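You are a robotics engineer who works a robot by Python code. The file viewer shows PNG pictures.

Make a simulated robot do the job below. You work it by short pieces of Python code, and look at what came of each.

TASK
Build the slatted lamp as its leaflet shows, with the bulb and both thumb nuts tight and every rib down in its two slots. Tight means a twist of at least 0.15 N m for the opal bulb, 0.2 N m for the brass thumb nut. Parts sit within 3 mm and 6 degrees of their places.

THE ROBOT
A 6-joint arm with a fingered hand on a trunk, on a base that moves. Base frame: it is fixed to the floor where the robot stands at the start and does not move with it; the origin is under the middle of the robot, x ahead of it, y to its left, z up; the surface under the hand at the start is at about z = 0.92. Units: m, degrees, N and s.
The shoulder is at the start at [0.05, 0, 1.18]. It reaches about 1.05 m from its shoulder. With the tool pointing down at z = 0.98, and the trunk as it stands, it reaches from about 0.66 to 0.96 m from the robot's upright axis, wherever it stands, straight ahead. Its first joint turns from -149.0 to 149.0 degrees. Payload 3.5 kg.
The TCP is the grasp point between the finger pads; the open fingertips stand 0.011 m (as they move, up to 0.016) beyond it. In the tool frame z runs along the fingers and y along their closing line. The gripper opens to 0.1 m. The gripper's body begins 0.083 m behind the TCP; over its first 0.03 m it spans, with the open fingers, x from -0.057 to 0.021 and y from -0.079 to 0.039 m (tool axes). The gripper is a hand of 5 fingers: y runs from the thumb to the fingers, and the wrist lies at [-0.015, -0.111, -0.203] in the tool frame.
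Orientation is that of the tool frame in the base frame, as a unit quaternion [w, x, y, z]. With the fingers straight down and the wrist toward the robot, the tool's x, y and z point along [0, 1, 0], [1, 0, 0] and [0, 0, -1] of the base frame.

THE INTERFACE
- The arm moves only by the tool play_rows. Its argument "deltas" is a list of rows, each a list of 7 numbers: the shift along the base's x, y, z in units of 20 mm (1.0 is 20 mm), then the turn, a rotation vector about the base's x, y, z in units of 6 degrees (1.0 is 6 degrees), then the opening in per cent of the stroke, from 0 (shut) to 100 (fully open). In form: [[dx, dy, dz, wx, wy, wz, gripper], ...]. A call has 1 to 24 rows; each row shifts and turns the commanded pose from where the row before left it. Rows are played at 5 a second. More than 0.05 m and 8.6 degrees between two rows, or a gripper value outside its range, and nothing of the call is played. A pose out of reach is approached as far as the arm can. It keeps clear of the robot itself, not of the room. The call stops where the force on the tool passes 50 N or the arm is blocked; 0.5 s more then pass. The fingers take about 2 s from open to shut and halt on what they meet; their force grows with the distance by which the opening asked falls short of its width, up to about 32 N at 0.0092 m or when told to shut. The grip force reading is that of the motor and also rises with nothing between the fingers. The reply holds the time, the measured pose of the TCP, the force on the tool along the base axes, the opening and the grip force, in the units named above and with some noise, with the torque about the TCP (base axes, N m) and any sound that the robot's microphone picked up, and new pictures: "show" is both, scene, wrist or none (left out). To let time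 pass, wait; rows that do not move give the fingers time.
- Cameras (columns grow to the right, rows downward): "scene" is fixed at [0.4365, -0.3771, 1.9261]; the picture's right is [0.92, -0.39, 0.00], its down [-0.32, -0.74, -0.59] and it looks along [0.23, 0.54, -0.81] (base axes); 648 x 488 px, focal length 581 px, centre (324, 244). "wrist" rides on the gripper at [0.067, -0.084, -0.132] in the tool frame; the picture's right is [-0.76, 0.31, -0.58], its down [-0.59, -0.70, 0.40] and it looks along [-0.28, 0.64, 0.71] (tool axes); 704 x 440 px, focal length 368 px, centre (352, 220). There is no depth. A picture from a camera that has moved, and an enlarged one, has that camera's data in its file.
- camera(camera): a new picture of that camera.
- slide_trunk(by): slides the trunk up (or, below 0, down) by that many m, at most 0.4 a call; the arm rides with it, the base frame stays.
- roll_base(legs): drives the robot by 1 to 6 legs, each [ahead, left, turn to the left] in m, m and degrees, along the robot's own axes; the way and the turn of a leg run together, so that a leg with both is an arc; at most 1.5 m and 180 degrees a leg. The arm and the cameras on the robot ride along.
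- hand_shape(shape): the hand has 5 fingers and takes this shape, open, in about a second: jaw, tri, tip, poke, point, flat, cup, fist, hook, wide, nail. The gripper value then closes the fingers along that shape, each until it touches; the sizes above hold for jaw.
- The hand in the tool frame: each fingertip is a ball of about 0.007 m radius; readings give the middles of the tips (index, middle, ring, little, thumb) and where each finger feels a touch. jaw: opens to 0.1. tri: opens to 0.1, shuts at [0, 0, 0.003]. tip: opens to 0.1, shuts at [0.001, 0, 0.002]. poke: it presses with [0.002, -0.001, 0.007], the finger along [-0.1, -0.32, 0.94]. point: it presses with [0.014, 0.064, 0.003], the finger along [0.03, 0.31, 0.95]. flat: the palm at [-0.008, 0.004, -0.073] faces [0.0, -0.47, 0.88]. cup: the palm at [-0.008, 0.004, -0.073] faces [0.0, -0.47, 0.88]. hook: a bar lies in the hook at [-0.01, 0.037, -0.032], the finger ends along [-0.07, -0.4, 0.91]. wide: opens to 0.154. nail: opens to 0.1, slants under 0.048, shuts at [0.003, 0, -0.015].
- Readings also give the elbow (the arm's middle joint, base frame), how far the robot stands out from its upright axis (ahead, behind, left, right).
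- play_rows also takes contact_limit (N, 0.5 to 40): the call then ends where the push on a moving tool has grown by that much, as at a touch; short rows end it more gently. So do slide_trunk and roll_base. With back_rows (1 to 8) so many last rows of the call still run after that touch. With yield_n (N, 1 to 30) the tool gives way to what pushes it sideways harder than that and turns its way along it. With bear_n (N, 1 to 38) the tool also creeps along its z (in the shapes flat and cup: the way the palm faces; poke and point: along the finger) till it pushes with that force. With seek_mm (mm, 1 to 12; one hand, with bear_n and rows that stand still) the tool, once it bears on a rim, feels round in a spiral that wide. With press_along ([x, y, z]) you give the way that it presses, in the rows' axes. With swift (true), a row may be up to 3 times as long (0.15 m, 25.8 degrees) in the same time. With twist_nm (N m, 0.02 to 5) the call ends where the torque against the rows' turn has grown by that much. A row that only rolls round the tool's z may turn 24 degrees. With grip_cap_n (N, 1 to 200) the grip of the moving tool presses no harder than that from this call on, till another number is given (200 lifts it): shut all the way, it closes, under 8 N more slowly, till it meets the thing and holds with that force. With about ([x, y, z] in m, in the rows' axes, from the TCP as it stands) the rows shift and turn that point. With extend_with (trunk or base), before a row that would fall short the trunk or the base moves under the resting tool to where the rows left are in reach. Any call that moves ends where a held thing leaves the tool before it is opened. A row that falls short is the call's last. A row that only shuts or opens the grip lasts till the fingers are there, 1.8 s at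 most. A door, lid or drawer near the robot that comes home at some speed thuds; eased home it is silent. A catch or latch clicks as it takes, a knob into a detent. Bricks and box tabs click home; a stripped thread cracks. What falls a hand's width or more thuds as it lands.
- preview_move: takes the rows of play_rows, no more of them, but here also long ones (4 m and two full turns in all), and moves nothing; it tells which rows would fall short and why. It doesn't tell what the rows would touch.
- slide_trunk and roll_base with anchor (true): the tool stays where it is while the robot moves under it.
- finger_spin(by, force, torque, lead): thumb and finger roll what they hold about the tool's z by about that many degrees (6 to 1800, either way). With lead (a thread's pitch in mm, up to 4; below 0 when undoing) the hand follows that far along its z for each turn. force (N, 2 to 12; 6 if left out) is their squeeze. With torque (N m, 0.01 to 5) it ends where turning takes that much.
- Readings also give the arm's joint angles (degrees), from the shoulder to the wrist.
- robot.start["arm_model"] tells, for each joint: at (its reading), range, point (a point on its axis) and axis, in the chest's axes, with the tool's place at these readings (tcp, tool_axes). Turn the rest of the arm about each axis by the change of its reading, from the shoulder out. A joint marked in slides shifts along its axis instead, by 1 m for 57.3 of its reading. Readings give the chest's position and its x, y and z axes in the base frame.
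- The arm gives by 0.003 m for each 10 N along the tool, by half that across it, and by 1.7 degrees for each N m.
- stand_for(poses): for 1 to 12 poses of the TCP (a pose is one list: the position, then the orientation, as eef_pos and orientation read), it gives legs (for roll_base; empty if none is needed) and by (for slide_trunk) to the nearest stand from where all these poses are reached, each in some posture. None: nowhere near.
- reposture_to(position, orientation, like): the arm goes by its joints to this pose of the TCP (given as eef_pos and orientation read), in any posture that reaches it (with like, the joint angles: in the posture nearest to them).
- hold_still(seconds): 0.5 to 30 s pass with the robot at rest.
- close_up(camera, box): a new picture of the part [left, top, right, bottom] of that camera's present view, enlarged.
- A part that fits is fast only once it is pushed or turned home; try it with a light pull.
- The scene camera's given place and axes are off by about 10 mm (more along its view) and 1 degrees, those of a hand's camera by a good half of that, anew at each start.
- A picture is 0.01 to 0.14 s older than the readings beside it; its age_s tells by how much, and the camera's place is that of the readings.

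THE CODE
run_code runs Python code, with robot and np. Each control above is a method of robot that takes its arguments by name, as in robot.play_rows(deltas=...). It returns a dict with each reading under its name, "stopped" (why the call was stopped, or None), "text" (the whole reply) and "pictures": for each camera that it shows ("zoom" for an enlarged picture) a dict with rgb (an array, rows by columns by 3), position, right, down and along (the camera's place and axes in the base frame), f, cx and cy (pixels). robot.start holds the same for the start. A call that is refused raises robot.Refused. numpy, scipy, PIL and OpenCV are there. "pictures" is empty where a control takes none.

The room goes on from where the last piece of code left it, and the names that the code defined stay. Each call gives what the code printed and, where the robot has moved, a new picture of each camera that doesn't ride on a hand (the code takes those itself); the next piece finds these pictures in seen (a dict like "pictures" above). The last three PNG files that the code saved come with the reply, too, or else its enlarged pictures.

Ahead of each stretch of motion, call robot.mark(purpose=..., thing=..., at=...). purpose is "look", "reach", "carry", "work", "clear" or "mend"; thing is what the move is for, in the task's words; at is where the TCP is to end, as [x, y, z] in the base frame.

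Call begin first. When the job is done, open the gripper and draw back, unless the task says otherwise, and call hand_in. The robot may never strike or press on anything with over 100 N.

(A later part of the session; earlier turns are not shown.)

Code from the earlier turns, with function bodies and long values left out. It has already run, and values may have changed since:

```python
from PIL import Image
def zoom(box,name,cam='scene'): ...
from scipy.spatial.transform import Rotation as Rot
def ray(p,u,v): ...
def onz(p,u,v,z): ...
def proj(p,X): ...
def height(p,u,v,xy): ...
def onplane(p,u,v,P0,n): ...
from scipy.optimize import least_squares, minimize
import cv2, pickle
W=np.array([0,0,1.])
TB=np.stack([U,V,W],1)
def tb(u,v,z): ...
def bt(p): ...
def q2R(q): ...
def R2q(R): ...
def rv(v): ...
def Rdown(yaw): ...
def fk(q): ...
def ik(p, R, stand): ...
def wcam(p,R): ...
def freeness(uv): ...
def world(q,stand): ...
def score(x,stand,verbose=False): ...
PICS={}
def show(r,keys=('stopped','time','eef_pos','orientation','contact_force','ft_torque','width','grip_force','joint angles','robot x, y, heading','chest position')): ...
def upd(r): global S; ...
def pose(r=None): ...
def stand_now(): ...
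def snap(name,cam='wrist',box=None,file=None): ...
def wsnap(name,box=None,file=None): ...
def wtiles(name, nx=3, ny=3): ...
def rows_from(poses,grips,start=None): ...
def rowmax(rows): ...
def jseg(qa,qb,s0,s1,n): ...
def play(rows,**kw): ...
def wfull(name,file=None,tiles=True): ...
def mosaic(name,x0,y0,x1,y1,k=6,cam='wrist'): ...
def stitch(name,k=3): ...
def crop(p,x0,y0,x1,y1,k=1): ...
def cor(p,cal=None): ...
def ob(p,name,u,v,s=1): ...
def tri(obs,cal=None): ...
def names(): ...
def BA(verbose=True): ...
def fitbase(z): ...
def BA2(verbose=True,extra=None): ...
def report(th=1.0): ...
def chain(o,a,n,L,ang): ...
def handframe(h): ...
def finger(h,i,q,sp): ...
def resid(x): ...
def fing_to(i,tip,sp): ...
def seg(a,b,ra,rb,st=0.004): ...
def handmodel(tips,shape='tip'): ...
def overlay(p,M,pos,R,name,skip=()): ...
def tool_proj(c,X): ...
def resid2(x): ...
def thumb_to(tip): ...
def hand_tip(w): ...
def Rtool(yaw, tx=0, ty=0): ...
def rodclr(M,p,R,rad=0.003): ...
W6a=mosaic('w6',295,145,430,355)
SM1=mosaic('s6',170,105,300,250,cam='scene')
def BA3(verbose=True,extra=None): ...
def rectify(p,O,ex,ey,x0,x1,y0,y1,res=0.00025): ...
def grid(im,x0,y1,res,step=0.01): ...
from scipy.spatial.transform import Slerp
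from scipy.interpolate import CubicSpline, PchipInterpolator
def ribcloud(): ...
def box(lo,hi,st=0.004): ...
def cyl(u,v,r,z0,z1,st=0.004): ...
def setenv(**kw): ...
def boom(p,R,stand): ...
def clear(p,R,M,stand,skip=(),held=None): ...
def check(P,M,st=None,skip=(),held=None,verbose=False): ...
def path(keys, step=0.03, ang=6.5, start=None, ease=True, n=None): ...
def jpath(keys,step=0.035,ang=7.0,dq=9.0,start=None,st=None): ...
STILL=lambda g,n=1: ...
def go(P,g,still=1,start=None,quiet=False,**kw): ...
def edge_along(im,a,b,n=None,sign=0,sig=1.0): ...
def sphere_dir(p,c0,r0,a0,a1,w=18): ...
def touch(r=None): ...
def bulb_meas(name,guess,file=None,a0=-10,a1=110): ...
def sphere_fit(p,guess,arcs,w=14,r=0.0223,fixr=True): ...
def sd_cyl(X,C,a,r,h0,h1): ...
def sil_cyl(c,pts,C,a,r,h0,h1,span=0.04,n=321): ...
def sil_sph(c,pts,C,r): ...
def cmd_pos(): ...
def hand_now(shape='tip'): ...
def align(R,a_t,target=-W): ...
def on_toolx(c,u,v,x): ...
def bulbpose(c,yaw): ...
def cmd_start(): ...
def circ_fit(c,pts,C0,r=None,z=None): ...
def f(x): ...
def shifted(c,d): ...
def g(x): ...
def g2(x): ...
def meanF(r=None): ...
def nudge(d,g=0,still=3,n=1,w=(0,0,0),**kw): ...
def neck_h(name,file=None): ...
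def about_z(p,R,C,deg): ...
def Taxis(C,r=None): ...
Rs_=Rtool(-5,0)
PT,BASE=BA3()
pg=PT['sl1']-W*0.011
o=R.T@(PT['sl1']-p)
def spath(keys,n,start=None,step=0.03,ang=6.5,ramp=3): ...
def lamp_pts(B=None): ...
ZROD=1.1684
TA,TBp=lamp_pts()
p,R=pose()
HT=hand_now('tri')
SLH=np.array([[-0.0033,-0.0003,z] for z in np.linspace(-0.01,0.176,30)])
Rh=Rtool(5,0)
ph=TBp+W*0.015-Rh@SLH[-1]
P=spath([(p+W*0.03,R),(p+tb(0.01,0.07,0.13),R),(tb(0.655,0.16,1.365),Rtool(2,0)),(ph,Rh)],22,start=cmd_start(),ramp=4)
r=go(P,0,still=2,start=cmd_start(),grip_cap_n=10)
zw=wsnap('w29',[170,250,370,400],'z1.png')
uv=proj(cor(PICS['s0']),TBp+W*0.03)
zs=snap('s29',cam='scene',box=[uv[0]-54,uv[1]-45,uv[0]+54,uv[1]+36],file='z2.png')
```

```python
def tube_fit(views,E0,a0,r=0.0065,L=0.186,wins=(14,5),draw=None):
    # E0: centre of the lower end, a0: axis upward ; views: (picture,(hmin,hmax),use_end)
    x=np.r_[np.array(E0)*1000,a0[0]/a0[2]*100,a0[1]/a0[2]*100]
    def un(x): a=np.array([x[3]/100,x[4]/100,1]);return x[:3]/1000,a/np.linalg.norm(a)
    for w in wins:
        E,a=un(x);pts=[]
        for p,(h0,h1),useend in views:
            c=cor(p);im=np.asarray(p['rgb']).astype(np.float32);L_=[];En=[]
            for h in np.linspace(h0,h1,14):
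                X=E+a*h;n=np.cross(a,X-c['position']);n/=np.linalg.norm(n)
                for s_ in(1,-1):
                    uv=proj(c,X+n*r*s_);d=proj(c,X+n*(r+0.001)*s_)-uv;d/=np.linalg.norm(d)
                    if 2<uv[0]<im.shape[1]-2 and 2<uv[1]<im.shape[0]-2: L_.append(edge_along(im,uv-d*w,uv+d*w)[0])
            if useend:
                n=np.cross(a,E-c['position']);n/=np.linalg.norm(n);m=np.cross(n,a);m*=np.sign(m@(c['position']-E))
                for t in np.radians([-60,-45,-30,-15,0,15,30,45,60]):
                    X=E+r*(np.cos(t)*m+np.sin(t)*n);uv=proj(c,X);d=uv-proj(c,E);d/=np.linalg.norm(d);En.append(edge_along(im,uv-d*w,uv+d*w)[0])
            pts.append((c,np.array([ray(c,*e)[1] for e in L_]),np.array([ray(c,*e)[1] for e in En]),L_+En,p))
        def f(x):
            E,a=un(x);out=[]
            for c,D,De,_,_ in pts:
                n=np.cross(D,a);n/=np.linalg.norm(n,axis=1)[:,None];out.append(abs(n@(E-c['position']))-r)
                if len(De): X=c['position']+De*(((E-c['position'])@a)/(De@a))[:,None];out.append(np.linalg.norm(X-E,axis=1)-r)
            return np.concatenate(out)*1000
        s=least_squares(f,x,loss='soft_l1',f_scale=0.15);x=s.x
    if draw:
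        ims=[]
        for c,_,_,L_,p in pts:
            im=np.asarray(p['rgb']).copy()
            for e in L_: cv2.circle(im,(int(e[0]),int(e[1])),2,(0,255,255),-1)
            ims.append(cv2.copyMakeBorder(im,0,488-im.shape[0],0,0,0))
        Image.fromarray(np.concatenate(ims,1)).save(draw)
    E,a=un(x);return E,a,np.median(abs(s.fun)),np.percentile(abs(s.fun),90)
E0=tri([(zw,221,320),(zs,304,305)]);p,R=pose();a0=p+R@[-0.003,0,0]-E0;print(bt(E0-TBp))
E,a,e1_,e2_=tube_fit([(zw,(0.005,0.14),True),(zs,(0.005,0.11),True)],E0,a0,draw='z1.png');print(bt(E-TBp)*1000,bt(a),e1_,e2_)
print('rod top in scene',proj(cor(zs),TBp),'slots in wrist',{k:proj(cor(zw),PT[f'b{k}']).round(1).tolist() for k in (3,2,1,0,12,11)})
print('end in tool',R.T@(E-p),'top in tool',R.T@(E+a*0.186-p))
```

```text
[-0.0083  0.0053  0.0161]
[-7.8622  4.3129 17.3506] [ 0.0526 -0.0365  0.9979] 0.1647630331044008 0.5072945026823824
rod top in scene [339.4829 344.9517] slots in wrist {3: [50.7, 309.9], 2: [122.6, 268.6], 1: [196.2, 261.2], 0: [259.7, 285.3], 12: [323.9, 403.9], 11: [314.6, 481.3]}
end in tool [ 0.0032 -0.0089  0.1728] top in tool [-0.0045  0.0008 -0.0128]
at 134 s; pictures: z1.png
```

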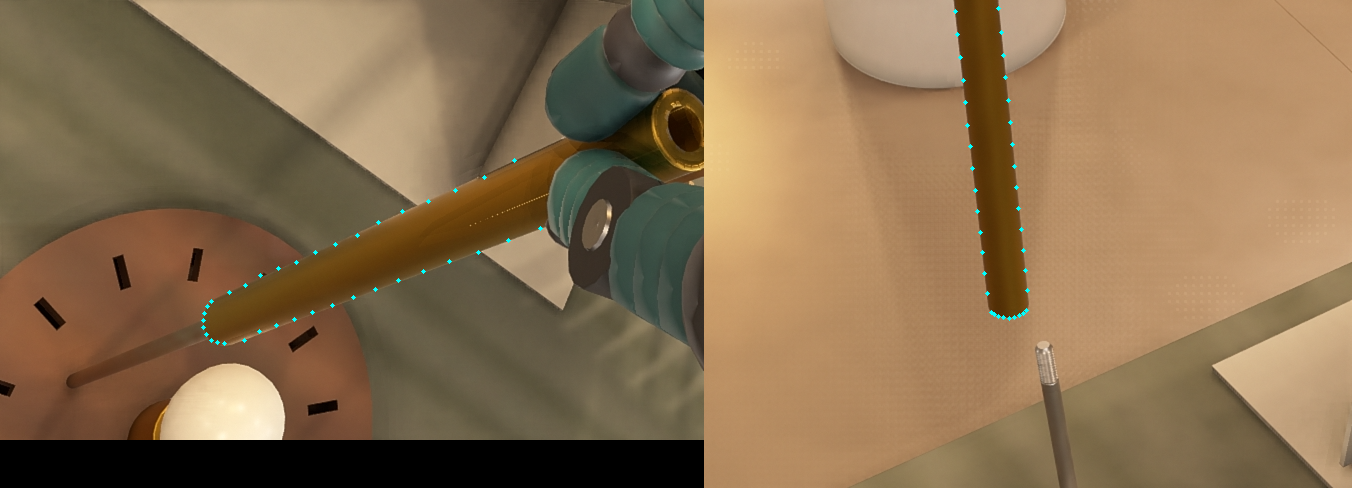

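```python
def slot_obs(p,c,centres,dirs,nrm=W,w=5,L=0.0146,Wd=0.0048,minc=9):
    im=np.asarray(p['rgb']).astype(np.float32);out=[];Hh,Ww=im.shape[:2]
    for C,d in zip(centres,dirs):
        n=np.cross(nrm,d);uv=proj(c,C)
        if not(12<uv[0]<Ww-12 and 12<uv[1]<Hh-12) or (C-c['position'])@c['along']<0.03: continue
        if im[int(uv[1])-1:int(uv[1])+2,int(uv[0])-1:int(uv[0])+2].mean()>62: continue
        o=[]
        for X,m,t in [(C+d*L*f+n*s*Wd/2,n*s,d) for f in(-.3,0,.3) for s in(1,-1)]+[(C+d*s*L/2+n*Wd*f,d*s,n) for f in(-.2,.2) for s in(1,-1)]:
            a=proj(c,X);tt=proj(c,X+t*0.001)-a;g=np.array([-tt[1],tt[0]]);g/=np.linalg.norm(g);g*=np.sign(g@(proj(c,X+m*0.001)-a))
            e,st=edge_along(im,a-g*w,a+g*w,sign=1)
            if st>minc: o.append((X,g,e))
        if len(o)>=8: out+=o
    return out
def base_slots(B=None,z=None):
    B=BASE if B is None else B;a=np.radians(B[4]+np.arange(14)*360/14);d=np.c_[np.cos(a),np.sin(a),0*a]@TB.T
    return tb(B[0],B[1],B[2] if z is None else z*1000)/1000+d*B[3]/1000,d
def rod_obs(p,c,top,hs,r=0.003,w=5):
    im=np.asarray(p['rgb']).astype(np.float32);out=[]
    for h in hs:
        X=top-W*h;n=np.cross(W,X-c['position']);n/=np.linalg.norm(n)
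        for s_ in(1,-1):
            a=proj(c,X+n*r*s_);t=proj(c,X+n*r*s_+W*0.001)-a;g=np.array([-t[1],t[0]]);g/=np.linalg.norm(g)
            if 6<a[0]<im.shape[1]-6 and 6<a[1]<im.shape[0]-6: out.append((X+n*r*s_,g,edge_along(im,a-g*w,a+g*w)[0]))
    return out
def register(p,getobs,sp=0.5,sr=0.15,verbose=True):
    c0=cor(p);x=np.zeros(6)
    for w in(7,4):
        O=getobs(shifted(c0,x),w)
        if not O: print('no obs');return c0
        X=np.array([o[0] for o in O]);G=np.array([o[1] for o in O]);E_=np.array([o[2] for o in O])
        s=least_squares(lambda x:np.r_[((proj(shifted(c0,x),X)-E_)*G).sum(1)/0.7,x[:3]/sp,x[3:]/sr],x,loss='soft_l1');x=s.x
    if verbose: print('reg n',len(O),'shift',bt(x[:3]).round(2),'rot',bt(x[3:]).round(3),'med',np.median(abs(s.fun[:-6])).round(2))
    return shifted(c0,x)
def tube_meas(top,E0,a0,hs=np.linspace(0.06,0.19,8),wins=(10,4)):
    global zw,zs
    uv=proj(cor(wcam(*pose())|{'cam':'wrist'}),E0);zw=wsnap('tw',[uv[0]-75,uv[1]-90,uv[0]+125,min(440,uv[1]+60)])
    uv=proj(cor(PICS['s0']),top+W*0.03);zs=snap('ts',cam='scene',box=[uv[0]-54,uv[1]-45,uv[0]+54,uv[1]+36])
    cw=register(zw,lambda c,w:slot_obs(zw,c,*base_slots(),w=w)+rod_obs(zw,c,top,hs,w=w))
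    cs=register(zs,lambda c,w:rod_obs(zs,c,top,np.linspace(0.022,0.05,6),w=w),sp=1,sr=0.01)
    E,a,e1,e2=tube_fit([(cw,(0.005,0.12),True),(cs,(0.005,0.11),True)],E0,a0,wins=wins,draw='z1.png');print('end-rod',(bt(E-top)*1000).round(2),'axis',bt(a),round(e1,2),round(e2,2));return E,a
E,a=tube_meas(TBp,E,a)
p,R=pose();E_t=R.T@(E-p);a_t=R.T@a;R1=align(R,a_t,W);p1=TBp+W*0.005-R1@E_t
r=go(spath([(p1,R1)],4,start=cmd_start(),ramp=1),0,still=2,start=cmd_start());touch()
p,R=pose();E,a=tube_meas(TBp,p+R@E_t,R@a_t)
```

```text
reg n 86 shift [1.02 2.99 0.17] rot [-0.246 -0.026  0.04 ] med 0.41
reg n 12 shift [ 0.01 -0.09 -0.  ] rot [-0. -0. -0.] med 0.57
end-rod [-6.97  5.74 15.94] axis [ 0.0524 -0.029   0.9982] 0.1 0.32
t 135.5 stop None at [0.6944 0.3806 1.3479] err mm [ 1.5 -0.2  0. ] deg [-0.31  0.04 -0.01] F [-0.5  0.1 -1.5] w 0.0026 gf 10.3
['mean force: [0.07, -0.18, -0.64]', 'ft_torque: [-0.01, 0.01, 0.05]', 'fingertips: [[0.0082, 0.0031, 0.001], [-0.0081, 0.0092, 0.0045], [-0.0221, -0.0199, -0.0555], [-0.0323, -0.0172, -0.0613], [-0.0001, -0.0101, 0.0017]]', 'touch: [[0.0034, 0.001, 0.0008], [-0.0084, 0.0053, 0.0039], -, -, [-0.003, -0.0054, 0.003]]']
reg n 66 shift [0.41 1.18 0.32] rot [-0.227 -0.147  0.045] med 0.4
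reg n 12 shift [-0.   -0.08  0.  ] rot [-0. -0. -0.] med 0.52
end-rod [-1.03 -1.88  4.68] axis [0.0125 0.0012 0.9999] 0.14 0.32
at 136 s; pictures: scene, z1.png
```

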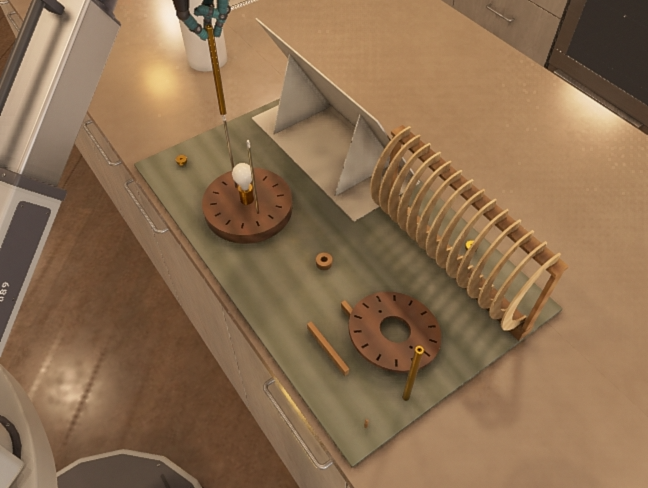

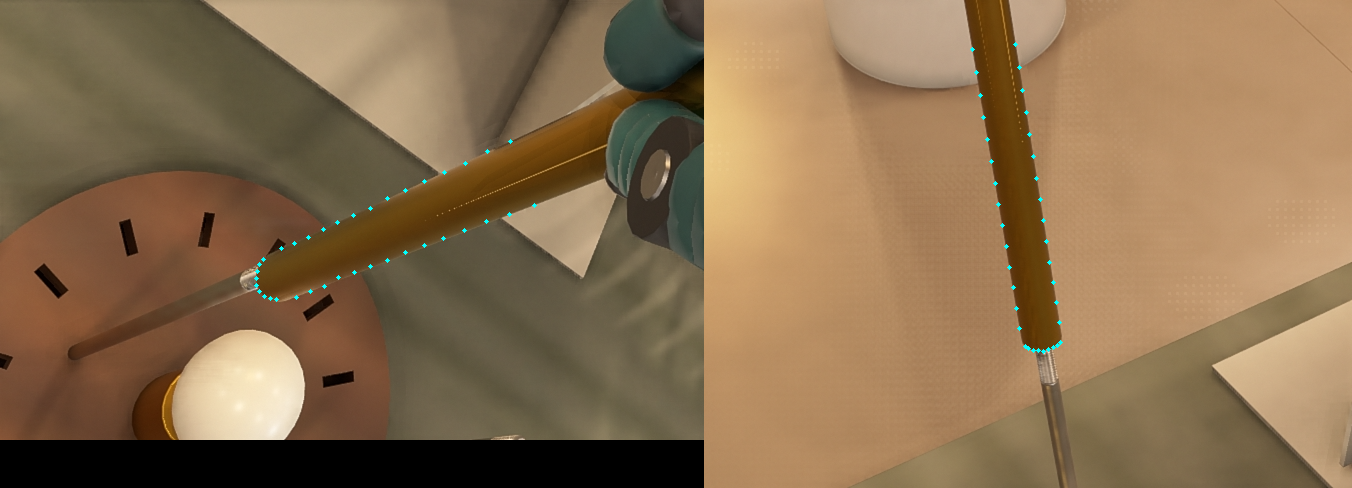

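```python
def servo(target,R_t=None,g=0,tol=0.0005,it=3,axes=(1,1,1),still=2,**kw):
    # small closed-loop trim on the measured pose
    for i in range(it):
        p,R=pose();e=(np.asarray(target)-p)
        if i>0: e=e*axes
        if i>0 and np.linalg.norm(e)<tol: break
        r=go([(p+e,R if R_t is None or i>0 else R_t)],g,still=still,quiet=True,**kw)
        print('  servo cmd',(bt(e)*1000).round(1),'got',(bt(pose()[0]-p)*1000).round(1),'left',(bt(target-pose()[0])*1000).round(1))
        if r['stopped']: break
p,R=pose();E_t=R.T@(E-p);a_t=R.T@a
servo(p+(TBp+W*0.0025-E),axes=(1,1,0),tol=0.0007,it=2)
p,R=pose();E,a=tube_meas(TBp,p+R@E_t,R@a_t)
```

```text
servo cmd [ 1.   1.9 -2.2] got [-0.7  2.  -1.5] left [ 1.7 -0.1 -0.7]
  servo cmd [ 1.7 -0.1  0. ] got [ 2.   0.1 -0.6] left [-0.2 -0.2 -0.1]
reg n 66 shift [0.32 1.66 0.61] rot [-0.168  0.021  0.026] med 0.42
reg n 12 shift [ 0.01 -0.09  0.  ] rot [-0. -0. -0.] med 0.52
end-rod [ 3.13 -0.86  2.78] axis [0.0008 0.0051 1.    ] 0.12 0.39
at 137 s; pictures: scene, z1.png
```

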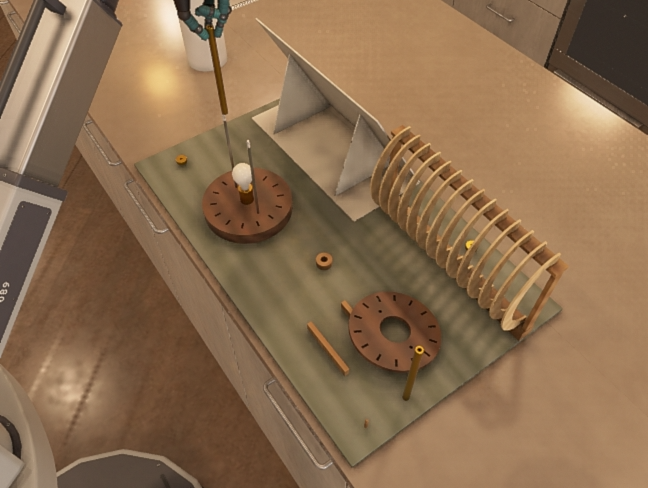

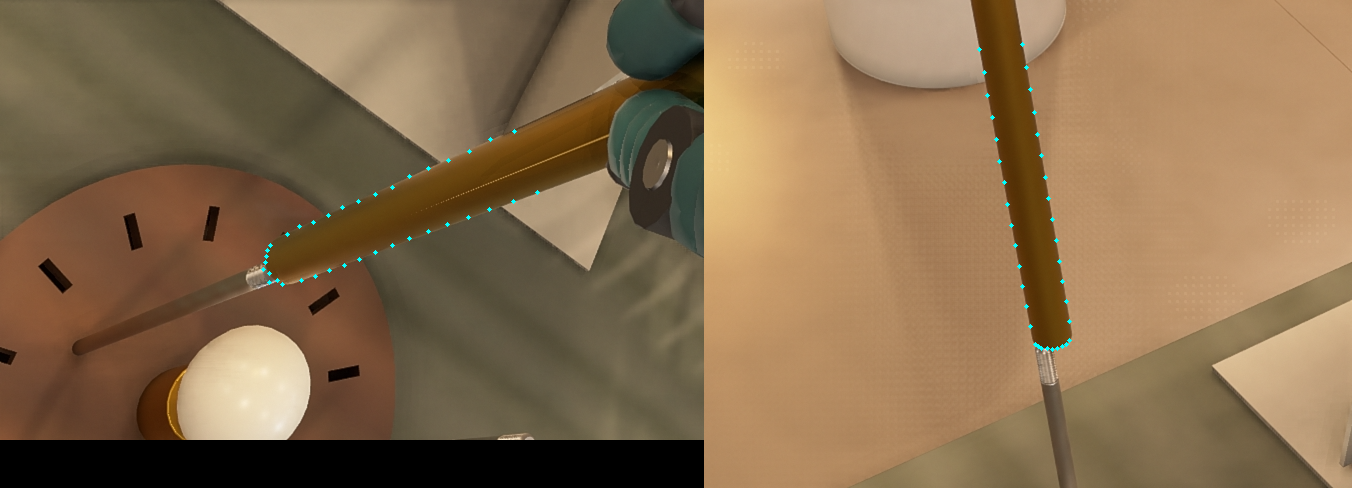

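```python
import io,contextlib
def quiet(f,*a,**k):
    with contextlib.redirect_stdout(io.StringIO()): return f(*a,**k)
for i in range(4):
    upd(robot.hold_still(seconds=0.5));p,R=pose();E,a=quiet(tube_meas,TBp,E,a,wins=(12,4))
    print(S['time'],(bt(E-TBp)*1000).round(2),bt(a),'tcp',bt(p),S['orientation'],'in tool',(R.T@(E-p)*1000).round(1),S['grip_force'],np.array(S['fingertips'])[[0,1,4]].ravel())
```

```text
137.4 [ 2.82 -1.01  3.18] [0.003  0.0086 1.    ] tcp [0.6956 0.3827 1.3458] [0.03, 0.593, 0.804, 0.009] in tool [  2.3  -7.6 174.1] 10.4 [ 0.0082  0.0031  0.001  -0.0103  0.0089  0.0047 -0.0004 -0.011   0.0023]
137.9 [ 2.9  -0.73  3.18] [0.0025 0.0067 1.    ] tcp [0.6956 0.3827 1.3458] [0.03, 0.593, 0.804, 0.009] in tool [  2.5  -7.5 174.1] 10.5 [ 0.0082  0.0031  0.001  -0.0103  0.0089  0.0047 -0.0004 -0.011   0.0023]
138.4 [6.2  1.44 4.02] [-0.0195  0.0003  0.9998] tcp [0.6956 0.3827 1.3458] [0.03, 0.593, 0.804, 0.009] in tool [  4.4  -4.  173.4] 10.0 [ 0.0082  0.0031  0.001  -0.0074  0.0094  0.0039 -0.0013 -0.011   0.0027]
138.9 [6.24 1.56 3.26] [-0.0212 -0.0035  0.9998] tcp [0.6956 0.3827 1.3458] [0.03, 0.593, 0.804, 0.009] in tool [  4.5  -3.9 174.1] 10.0 [ 0.0082  0.0031  0.001  -0.0074  0.0094  0.0039 -0.0013 -0.011   0.0027]
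at 139 s; pictures: scene, z1.png
```

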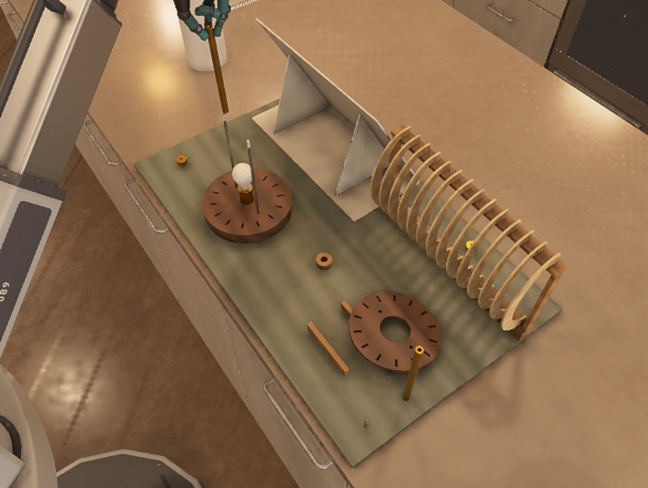

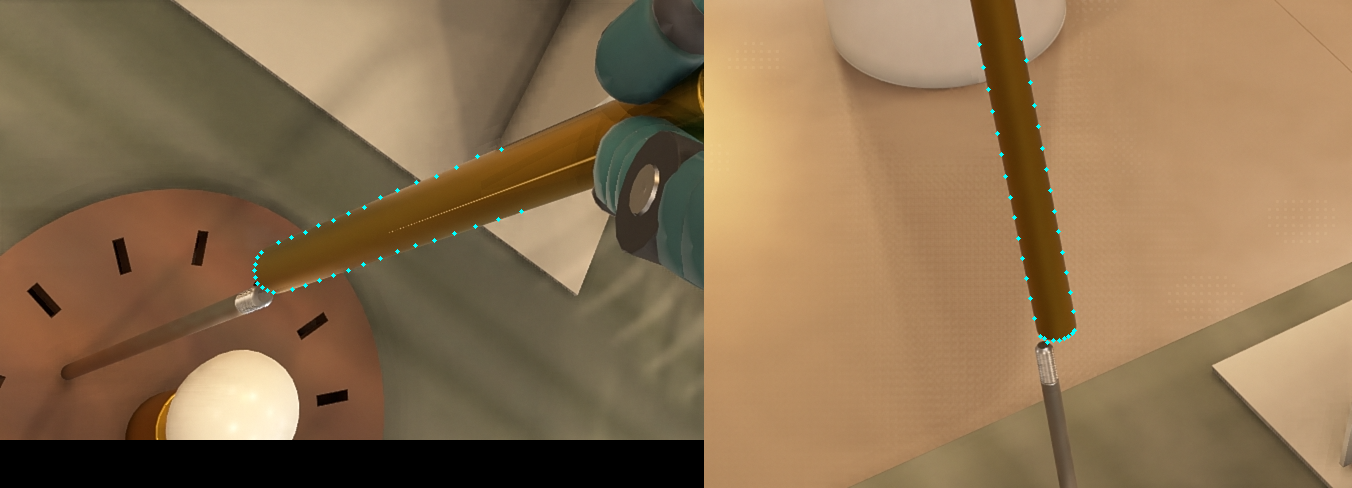

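```python
def trim_insert(top,E,a,tries=4,tol=0.0013):
    for i in range(tries+1):
        off=E-top;lat=np.linalg.norm(off[:2])
        if lat<tol and off[2]<0.005:
            p,R=pose();P=[(p-W*d-off*[0.5,0.5,0],R) for d in (0.004,0.008,0.012)]
            r=go(P,0,still=0,contact_limit=2.0);return E,a,r
        if i==tries: return E,a,None
        p,R=pose();d=top+W*0.0022-E
        if off[2]<0.0035 and off[2]>0.0012: d[2]=0
        r=go([(p+d,R)],0,still=1,quiet=True);p2,R2=pose()
        E,a=quiet(tube_meas,top,p2+R2@R.T@(E-p),a,wins=(14,8,4));print('cmd',(bt(d)*1000).round(1),'got',(bt(p2-p)*1000).round(1),'end-rod',(bt(E-top)*1000).round(1),bt(a),S['time'])
E,a,r=trim_insert(TBp,E,a);touch()
uv=proj(cor(PICS['s0']),TBp+W*0.03);zs=snap('ts',cam='scene',box=[uv[0]-54,uv[1]-45,uv[0]+54,uv[1]+36],file='z2.png')
```

```text
cmd [-6.2 -1.6  0. ] got [-5.8 -2.2  0.1] end-rod [ 0.2 -0.5  2.8] [-0.0174  0.0025  0.9998] 139.5
t 140.5 stop stopped in row 3: the force on the tool changed by as much as was asked; the commanded pose now lies on the row's line, as far along as the tool got at [0.6891 0.3824 1.3433] err mm [-0.6  1.6  9.4] deg [0. 0. 0.] F [ 0.4  0.5 -0.1] w 0.0029 gf 10.0
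['ft_torque: [0.02, 0.01, -0.01]', 'fingertips: [[0.008, 0.004, 0.0009], [-0.0074, 0.0094, 0.0039], [-0.0221, -0.0199, -0.0555], [-0.0323, -0.0172, -0.0613], [0.0002, -0.0108, 0.0023]]', 'touch: [[0.0025, 0.0016, 0.0006], [-0.0057, 0.0056, 0.0027], -, -, [-0.0016, -0.0062, 0.0036]]', "stopped in row 3: the force on the tool changed by as much as was asked; the commanded pose now lies on the row's line, as far along as the tool got"]
at 141 s; pictures: scene, z1.png, z2.png
```

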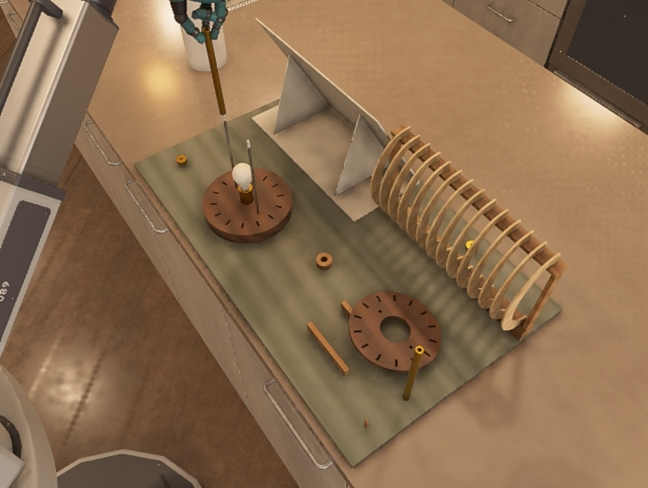

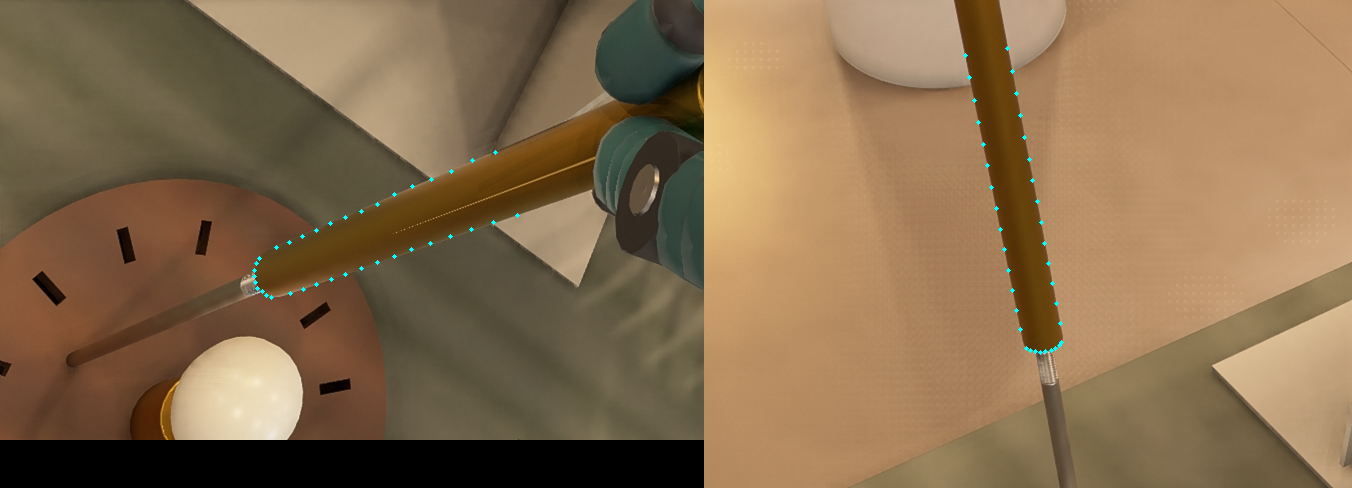

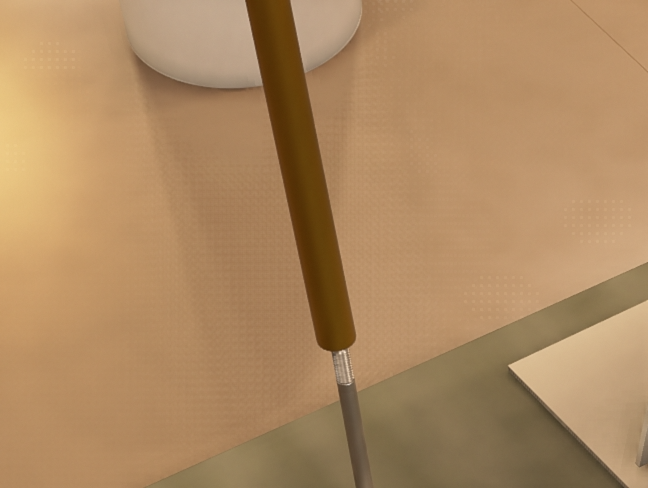

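```python
E,a=tube_meas(TBp,E-W*0.0025,a,wins=(14,8,4));print('cmd-meas',bt(cmd_pos()-pose()[0])*1000)
```

```text
reg n 66 shift [0.62 2.31 0.05] rot [-0.179  0.069  0.042] med 0.37
reg n 12 shift [ 0.   -0.09  0.  ] rot [-0. -0. -0.] med 0.5
end-rod [0.77 3.25 0.31] axis [-0.0271 -0.0134  0.9995] 0.11 0.33
cmd-meas [ 0.0879 -0.9581 -1.321 ]
at 141 s; pictures: scene, z1.png
```

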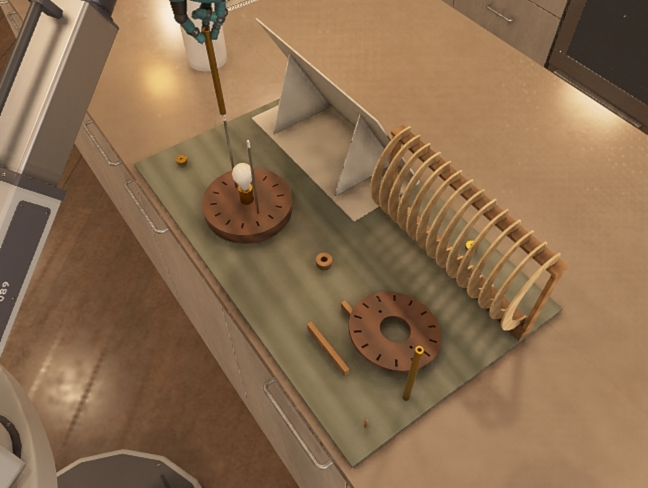

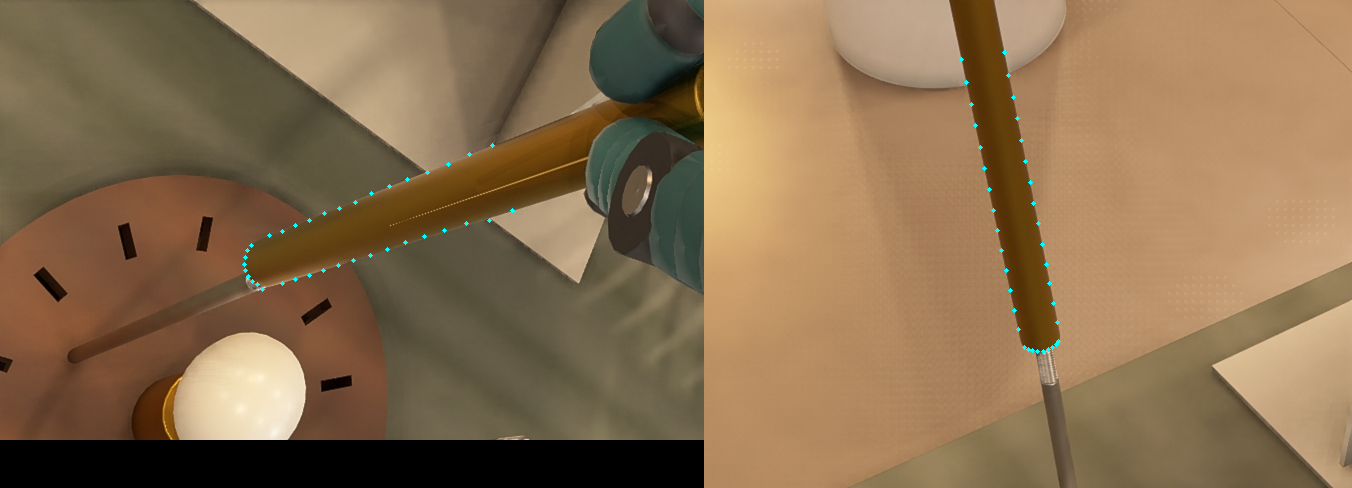

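```python
p,R=pose();d=(TBp-E)*[1,1,0]
P=[(p+d*0.6+W*0.002,R),(p+d+W*0.0015,R),(p+d-W*0.001,R),(p+d-W*0.004,R),(p+d-W*0.008,R),(p+d-W*0.012,R)]
r=go(P,0,still=0,contact_limit=2.5);p2,R2=pose()
E,a=tube_meas(TBp,E+(p2-p),a,wins=(14,8,4))
```

```text
t 142.0 stop stopped in row 5: the force on the tool changed by as much as was asked; the commanded pose now lies on the row's line, as far along as the tool got at [0.6892 0.3784 1.3413] err mm [ 0.9 -0.8 10. ] deg [0. 0. 0.] F [-0.2 -0.8 -1.1] w 0.0029 gf 10.7
reg n 66 shift [0.38 1.53 0.08] rot [-0.096  0.046  0.002] med 0.38
reg n 12 shift [ 0.01 -0.1  -0.  ] rot [-0. -0. -0.] med 0.52
end-rod [-0.14  0.08  0.04] axis [-0.029  -0.0131  0.9995] 0.11 0.34
at 142 s; pictures: scene, z1.png
```

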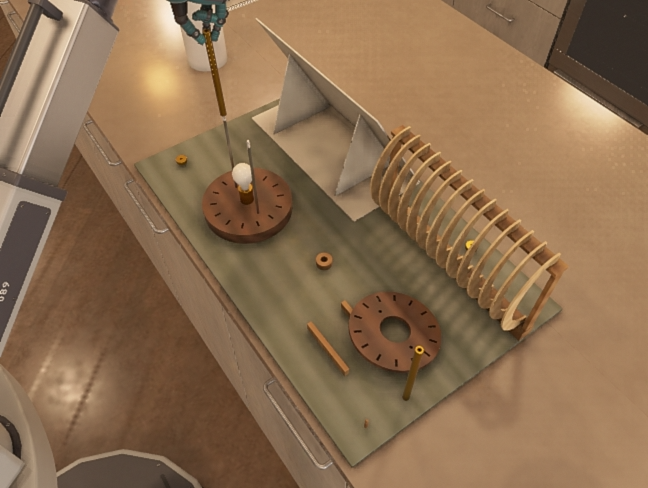

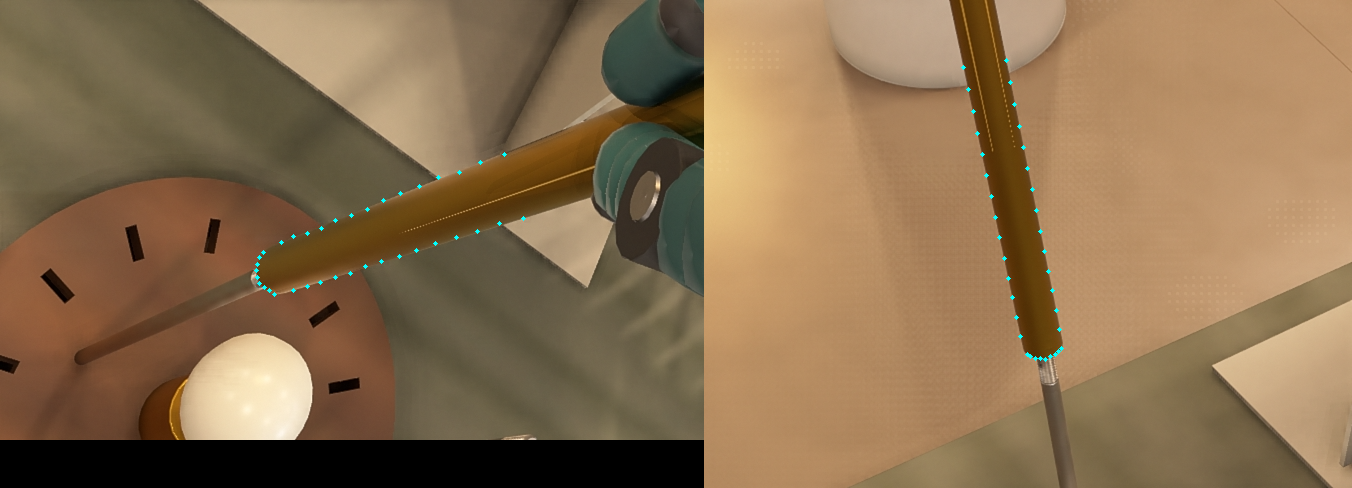

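```python
p,R=pose()
r=go([(p-W*d,R) for d in (0.004,0.008,0.012)],0,still=0,contact_limit=3.5);p2,R2=pose()
E,a=tube_meas(TBp,E+(p2-p),a,wins=(14,8,4))
```

```text
t 143.0 stop None at [0.6878 0.377  1.3313] err mm [-1.4 -1.4  2. ] deg [0. 0. 0.] F [ 0.8 -1.1 -1.6] w 0.0029 gf 10.0
reg n 66 shift [0.52 2.06 0.33] rot [-0.138 -0.084 -0.027] med 0.45
reg n 12 shift [ 0.01 -0.09 -0.  ] rot [-0. -0. -0.] med 0.57
end-rod [ -0.29  -0.74 -10.72] axis [-0.0295 -0.0183  0.9994] 0.14 0.32
at 143 s; pictures: scene, z1.png
```

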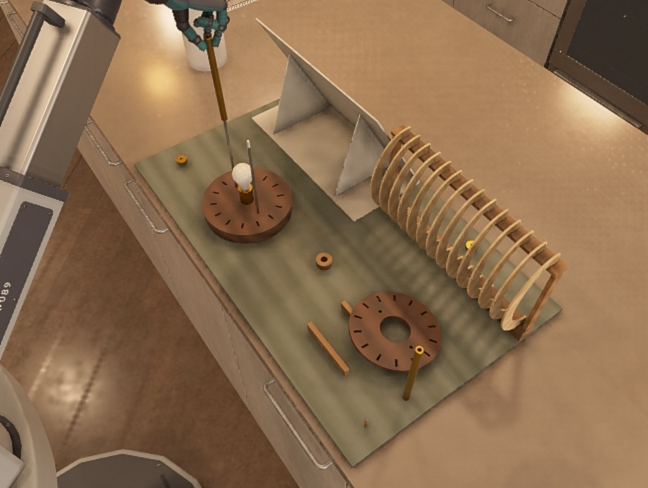

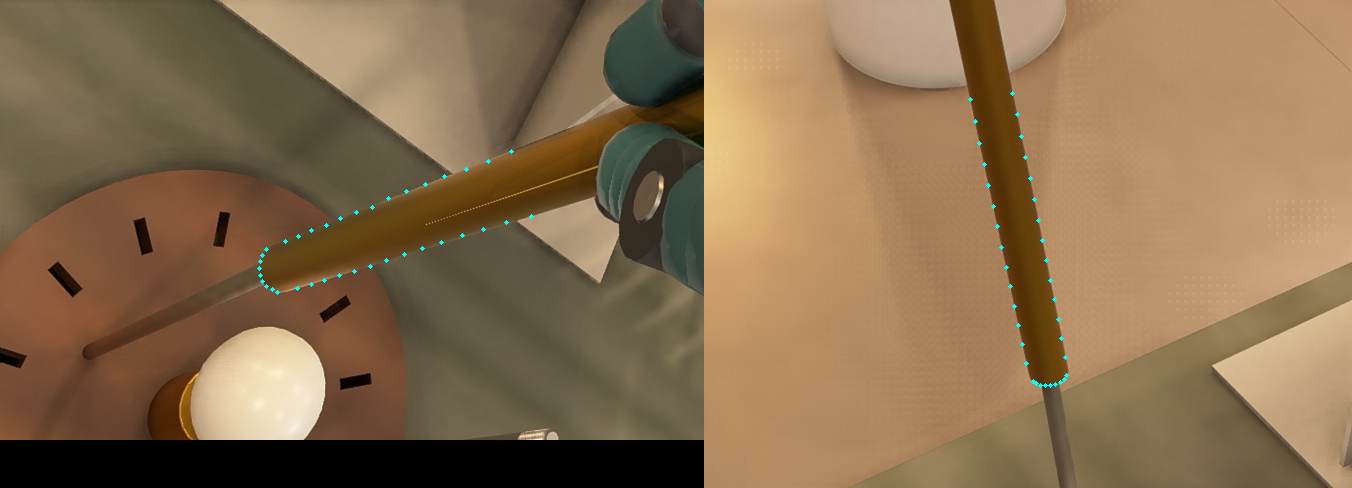

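```python
def slide_down(top,E,a):
    p,R=pose();G=E+a*0.174;G_t=R.T@(G-p);R1=align(R,R.T@a,W)
    def at(zend): return (np.r_[top[:2],zend+0.174]-R1@G_t,R1)
    zb=BASE[2]/1000
    P=[at(E[2]-0.006)]+spath([at(zb+0.012)],9,start=at(E[2]-0.006),ramp=2)
    r=go(P,0,still=1,start=cmd_start());print(meanF())
    if r['stopped']: return r
    r=go([at(zb+d) for d in (0.008,0.004,0.0,-0.003)],0,still=0,start=cmd_start(),contact_limit=3.5);return r
r=slide_down(TBp,E,a);touch()
zs=snap('ts',cam='scene',box=[175,95,335,215],file='z2.png')
```

```text
t 145.4 stop None at [0.6948 0.3818 1.1473] err mm [1.6 0.9 0.2] deg [ 0.17 -0.17  0.11] F [-0.9  1.4 -1.1] w 0.0022 gf 10.1
[-0.9193  1.4265 -1.1   ]
t 147.1 stop stopped in row 4: the force on the tool changed by as much as was asked; the commanded pose now lies on the row's line, as far along as the tool got at [0.6934 0.3815 1.1338] err mm [0.2 0.6 1.7] deg [-0.39 -0.06  0.01] F [-0.3  1.4  0.8] w 0.003 gf 9.8
['ft_torque: [0.01, -0.04, 0.01]', 'fingertips: [[0.008, 0.004, 0.0009], [-0.0068, 0.0089, 0.0039], [-0.0221, -0.0199, -0.0555], [-0.0323, -0.0172, -0.0613], [0.0002, -0.0124, 0.0015]]', 'touch: [[0.0032, 0.0017, 0.0007], [-0.0065, 0.0048, 0.0039], -, -, [-0.0025, -0.0069, 0.0027]]', "stopped in row 4: the force on the tool changed by as much as was asked; the commanded pose now lies on the row's line, as far along as the tool got"]
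at 147 s; pictures: scene, z2.png
```

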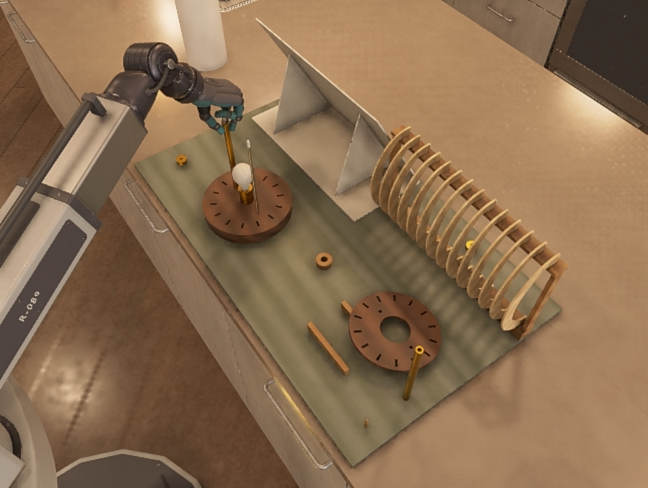

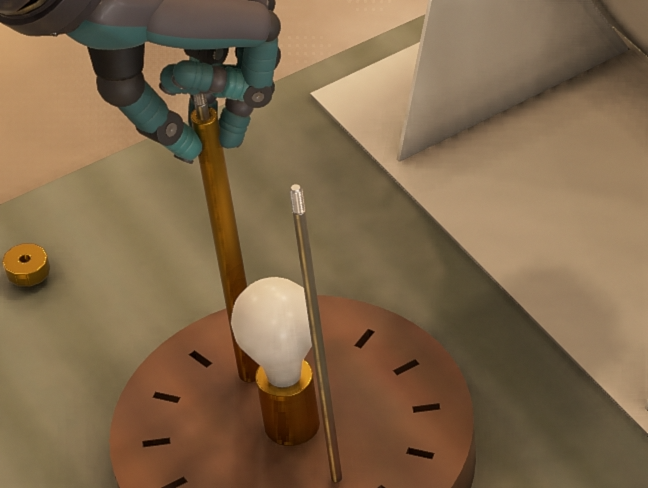

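```python
p,R=pose();setenv(slB=cyl(*bt(TBp)[:2],0.0065,0.96,1.1475))
robot.mark(purpose='clear',thing='brass sleeve',at=(p+W*0.06).tolist())
r=play(STILL(30,1),grip_cap_n=200);touch();HT=hand_now('tri')
Rs_=Rtool(-5,0);pg=PT['sl2']-W*0.011+Rs_[:,0]*0.001
robot.mark(purpose='reach',thing='brass sleeve',at=pg.tolist())
st=cmd_start()
P=spath([(p+W*0.045,R),(p+tb(0,-0.06,0.075),R),(pg+tb(0,0.07,0.085),Rs_),(pg+W*0.03,Rs_),(pg,Rs_)],21,start=st,ramp=3);check(P[:-3],HT);print(rowmax(rows_from(P,[0]*len(P))))
r=go(P,30,still=2,start=st);touch()
p,R=pose();o=R.T@(PT['sl2']-p);print('top in tool',o)
z=wsnap('w30',[190,240,420,400],'z1.png');print(proj(cor(z),PT['sl2']))
```

```text
['mean force: [-0.21, 0.15, 0.11]', 'ft_torque: [-0.02, 0.02, -0.01]', 'fingertips: [[0.0084, 0.0221, 0.0036], [-0.0088, 0.022, 0.0042], [-0.023, -0.0159, -0.0409], [-0.0328, -0.0162, -0.0499], [0.0001, -0.0237, 0.0028]]']
n 18 qmin [-31.4 105.1   5.  -19.6 -77.  -20.6] qmax [ 25.8 113.7   9.1  12.8 -72.1  25.9] dq 4.4 clear (0.0095, 'slB', 'f12') at 0
(np.float64(0.04454534214169619), np.float64(0.8925283731039677))
t 154.4 stop None at [ 0.6986 -0.2075  1.105 ] err mm [-0.5 -1.6 -0.1] deg [ 0.23 -0.12  0.02] F [0.4 0.1 1.6] w 0.0323 gf 0.0
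['mean force: [-0.03, -0.22, -0.06]', 'ft_torque: [-0.01, 0.05, -0.02]', 'fingertips: [[0.0084, 0.0221, 0.0036], [-0.0088, 0.022, 0.0042], [-0.0229, -0.0176, -0.041], [-0.0333, -0.0146, -0.0487], [0.0001, -0.0237, 0.0028]]']
top in tool [ 0.0007  0.0004 -0.0111]
[540.7422 143.8268]
at 154 s; pictures: scene, z1.png
```

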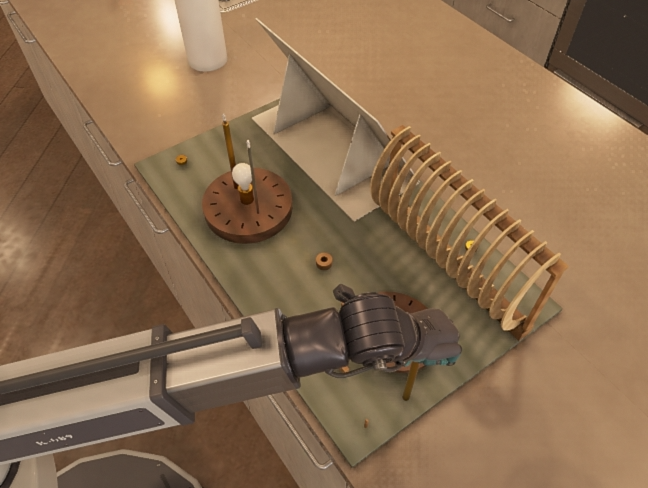

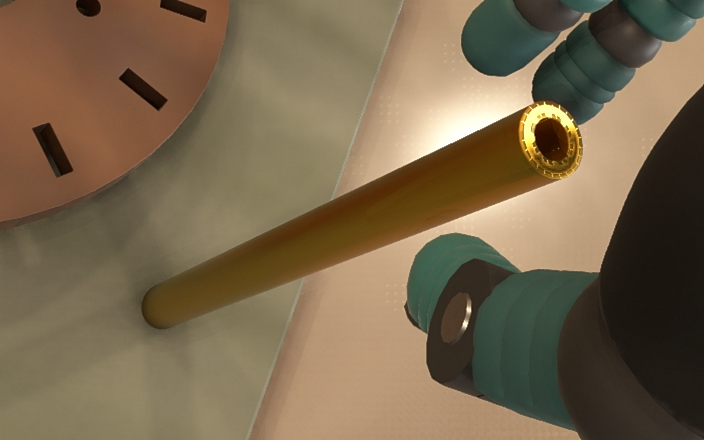

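```python
r=play(STILL(0,1),grip_cap_n=10);touch();print(r['grip_force'],r['time'])
if r['grip_force']<7: r=play(STILL(0,3));touch();print(r['grip_force'])
p,R=pose();HT=hand_now('tri');setenv(sl2=None)
Rh=Rtool(5,0);ph=TA+W*0.012-Rh@SLH[-1]
robot.mark(purpose='carry',thing='brass sleeve',at=(TA-W*0.03).tolist())
st=cmd_start()
P=spath([(p+W*0.035,R),(p+tb(0.0,0.06,0.13),R),(tb(0.695,0.12,1.36),Rtool(2,0)),(ph,Rh)],21,start=st,ramp=4);check(P,HT,held=SLH,skip=('counter',));print(rowmax(rows_from(P,[0]*len(P))))
if r['grip_force']>7:
    r=go(P,0,still=3,start=st);touch()
    zw=wsnap('w31',[170,250,370,400],'z1.png');uv=proj(cor(PICS['s0']),TA+W*0.03);zs=snap('s31',cam='scene',box=[uv[0]-54,uv[1]-45,uv[0]+54,uv[1]+36],file='z2.png')
```

```text
['mean force: [0.01, 0.13, 0.01]', 'ft_torque: [0.01, 0.01, -0.02]', 'fingertips: [[0.0079, 0.0113, 0.0032], [-0.0087, 0.0102, 0.0042], [-0.0229, -0.0176, -0.041], [-0.0333, -0.0146, -0.0487], [0.0002, -0.0139, 0.0026]]']
0.0 156.1
['mean force: [0.14, -0.1, 0.08]', 'ft_torque: [0.0, 0.04, 0.02]', 'fingertips: [[0.009, 0.0133, 0.0035], [-0.0088, 0.0088, 0.0045], [-0.0229, -0.0176, -0.041], [-0.0323, -0.0161, -0.0491], [0.0002, -0.0115, 0.0028]]', 'touch: [-, -, -, -, [0.001, -0.0039, 0.0027]]']
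0.0
n 21 qmin [-22.2 102.8   6.8 -10.4 -89.3 -22.8] qmax [ 27.  126.3  11.5  14.1 -68.3  14.4] dq 3.8 clear (0.0124, 'rodA', 'held') at 19
(np.float64(0.03904457417821193), np.float64(0.8535735280567134))
at 157 s; pictures: scene
```

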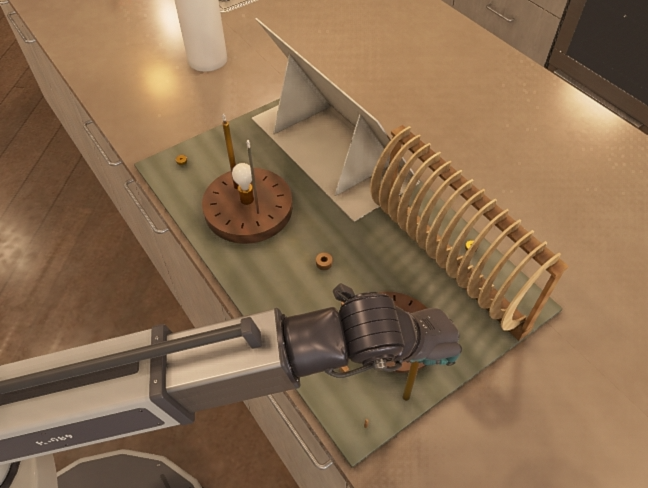

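```python
for i in range(3):
    r=play(STILL(0,3));touch();print(r['time'],r['grip_force'],r['width'])
    if r['grip_force']>8: break
z=wsnap('w30',[190,240,420,400],'z1.png')
```

```text
['mean force: [0.22, -0.25, 0.22]', 'ft_torque: [-0.02, 0.02, 0.0]', 'fingertips: [[0.0102, 0.0111, 0.0029], [-0.0078, 0.0008, 0.0023], [-0.0228, -0.019, -0.0494], [-0.0326, -0.0171, -0.0578], [-0.0014, -0.0083, 0.0017]]', 'touch: [[0.0063, 0.0079, 0.004], [-0.0044, 0.0041, -0.0017], -, -, [-0.0007, -0.002, 0.0022]]']
158.3 6.8 0.0023
['mean force: [-0.1, -0.01, 0.06]', 'ft_torque: [-0.03, 0.01, 0.04]', 'fingertips: [[0.0094, 0.0111, 0.003], [-0.0078, 0.0008, 0.0023], [-0.0227, -0.0195, -0.0549], [-0.0313, -0.0175, -0.0635], [0.0003, -0.0079, 0.0019]]', 'touch: [[0.0054, 0.0077, 0.0024], [-0.0041, 0.0048, -0.0009], -, -, [-0.0001, -0.002, 0.0025]]']
159.1 7.4 0.0024
['mean force: [-0.04, -0.27, -0.02]', 'ft_torque: [-0.03, 0.0, 0.0]', 'fingertips: [[0.0094, 0.0111, 0.003], [-0.0094, 0.0034, 0.0034], [-0.0227, -0.0195, -0.0549], [-0.0313, -0.0175, -0.0635], [0.0003, -0.0079, 0.0019]]', 'touch: [[0.0064, 0.0079, 0.0036], [-0.0043, 0.004, 0.0013], -, -, [0.0, -0.0024, 0.0022]]']
159.8 6.6 0.0017
at 160 s; pictures: scene, z1.png
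```

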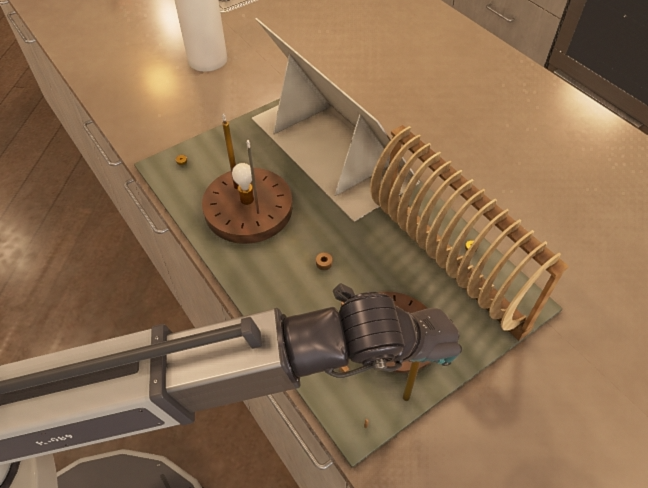

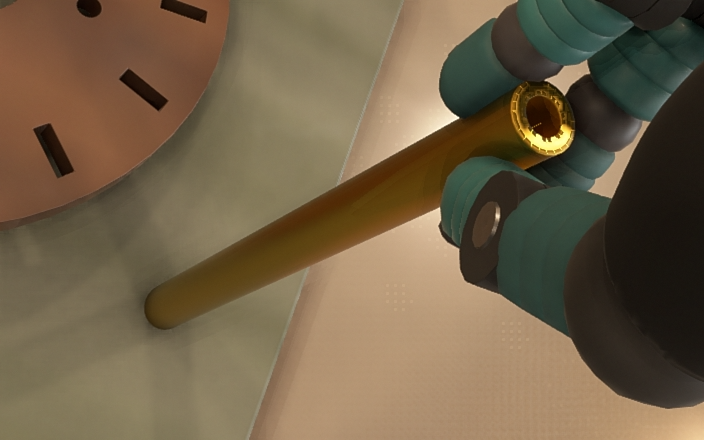

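```python
p,R=pose();SLH=np.array([[0.001,0.002,z] for z in np.linspace(-0.01,0.176,30)]);ph=TA+W*0.011-Rh@SLH[-1]
st=cmd_start()
P=spath([(p+W*0.035,R),(p+tb(0.0,0.06,0.13),R),(tb(0.695,0.12,1.36),Rtool(2,0)),(ph,Rh)],21,start=st,ramp=4)
r=go(P,0,still=3,start=st);touch()
zw=wsnap('w31',[170,250,370,400],'z1.png');uv=proj(cor(PICS['s0']),TA+W*0.03);zs=snap('s31',cam='scene',box=[uv[0]-54,uv[1]-45,uv[0]+54,uv[1]+36],file='z2.png')
```

```text
t 165.4 stop None at [0.6922 0.2854 1.3553] err mm [-1.  -0.2 -0.1] deg [0.26 0.23 0.05] F [-0.6  0.2 -2.2] w 0.0018 gf 9.8
['mean force: [0.23, 0.04, -0.86]', 'ft_torque: [0.01, -0.01, -0.01]', 'fingertips: [[0.0094, 0.0111, 0.003], [-0.0094, 0.0034, 0.0034], [-0.0227, -0.0195, -0.0549], [-0.0313, -0.0175, -0.0635], [0.0003, -0.0079, 0.0019]]', 'touch: [[0.0054, 0.0081, 0.0029], [-0.0044, 0.0047, 0.0013], -, -, [0.0002, -0.0027, 0.002]]']
at 165 s; pictures: scene, z1.png, z2.png
```

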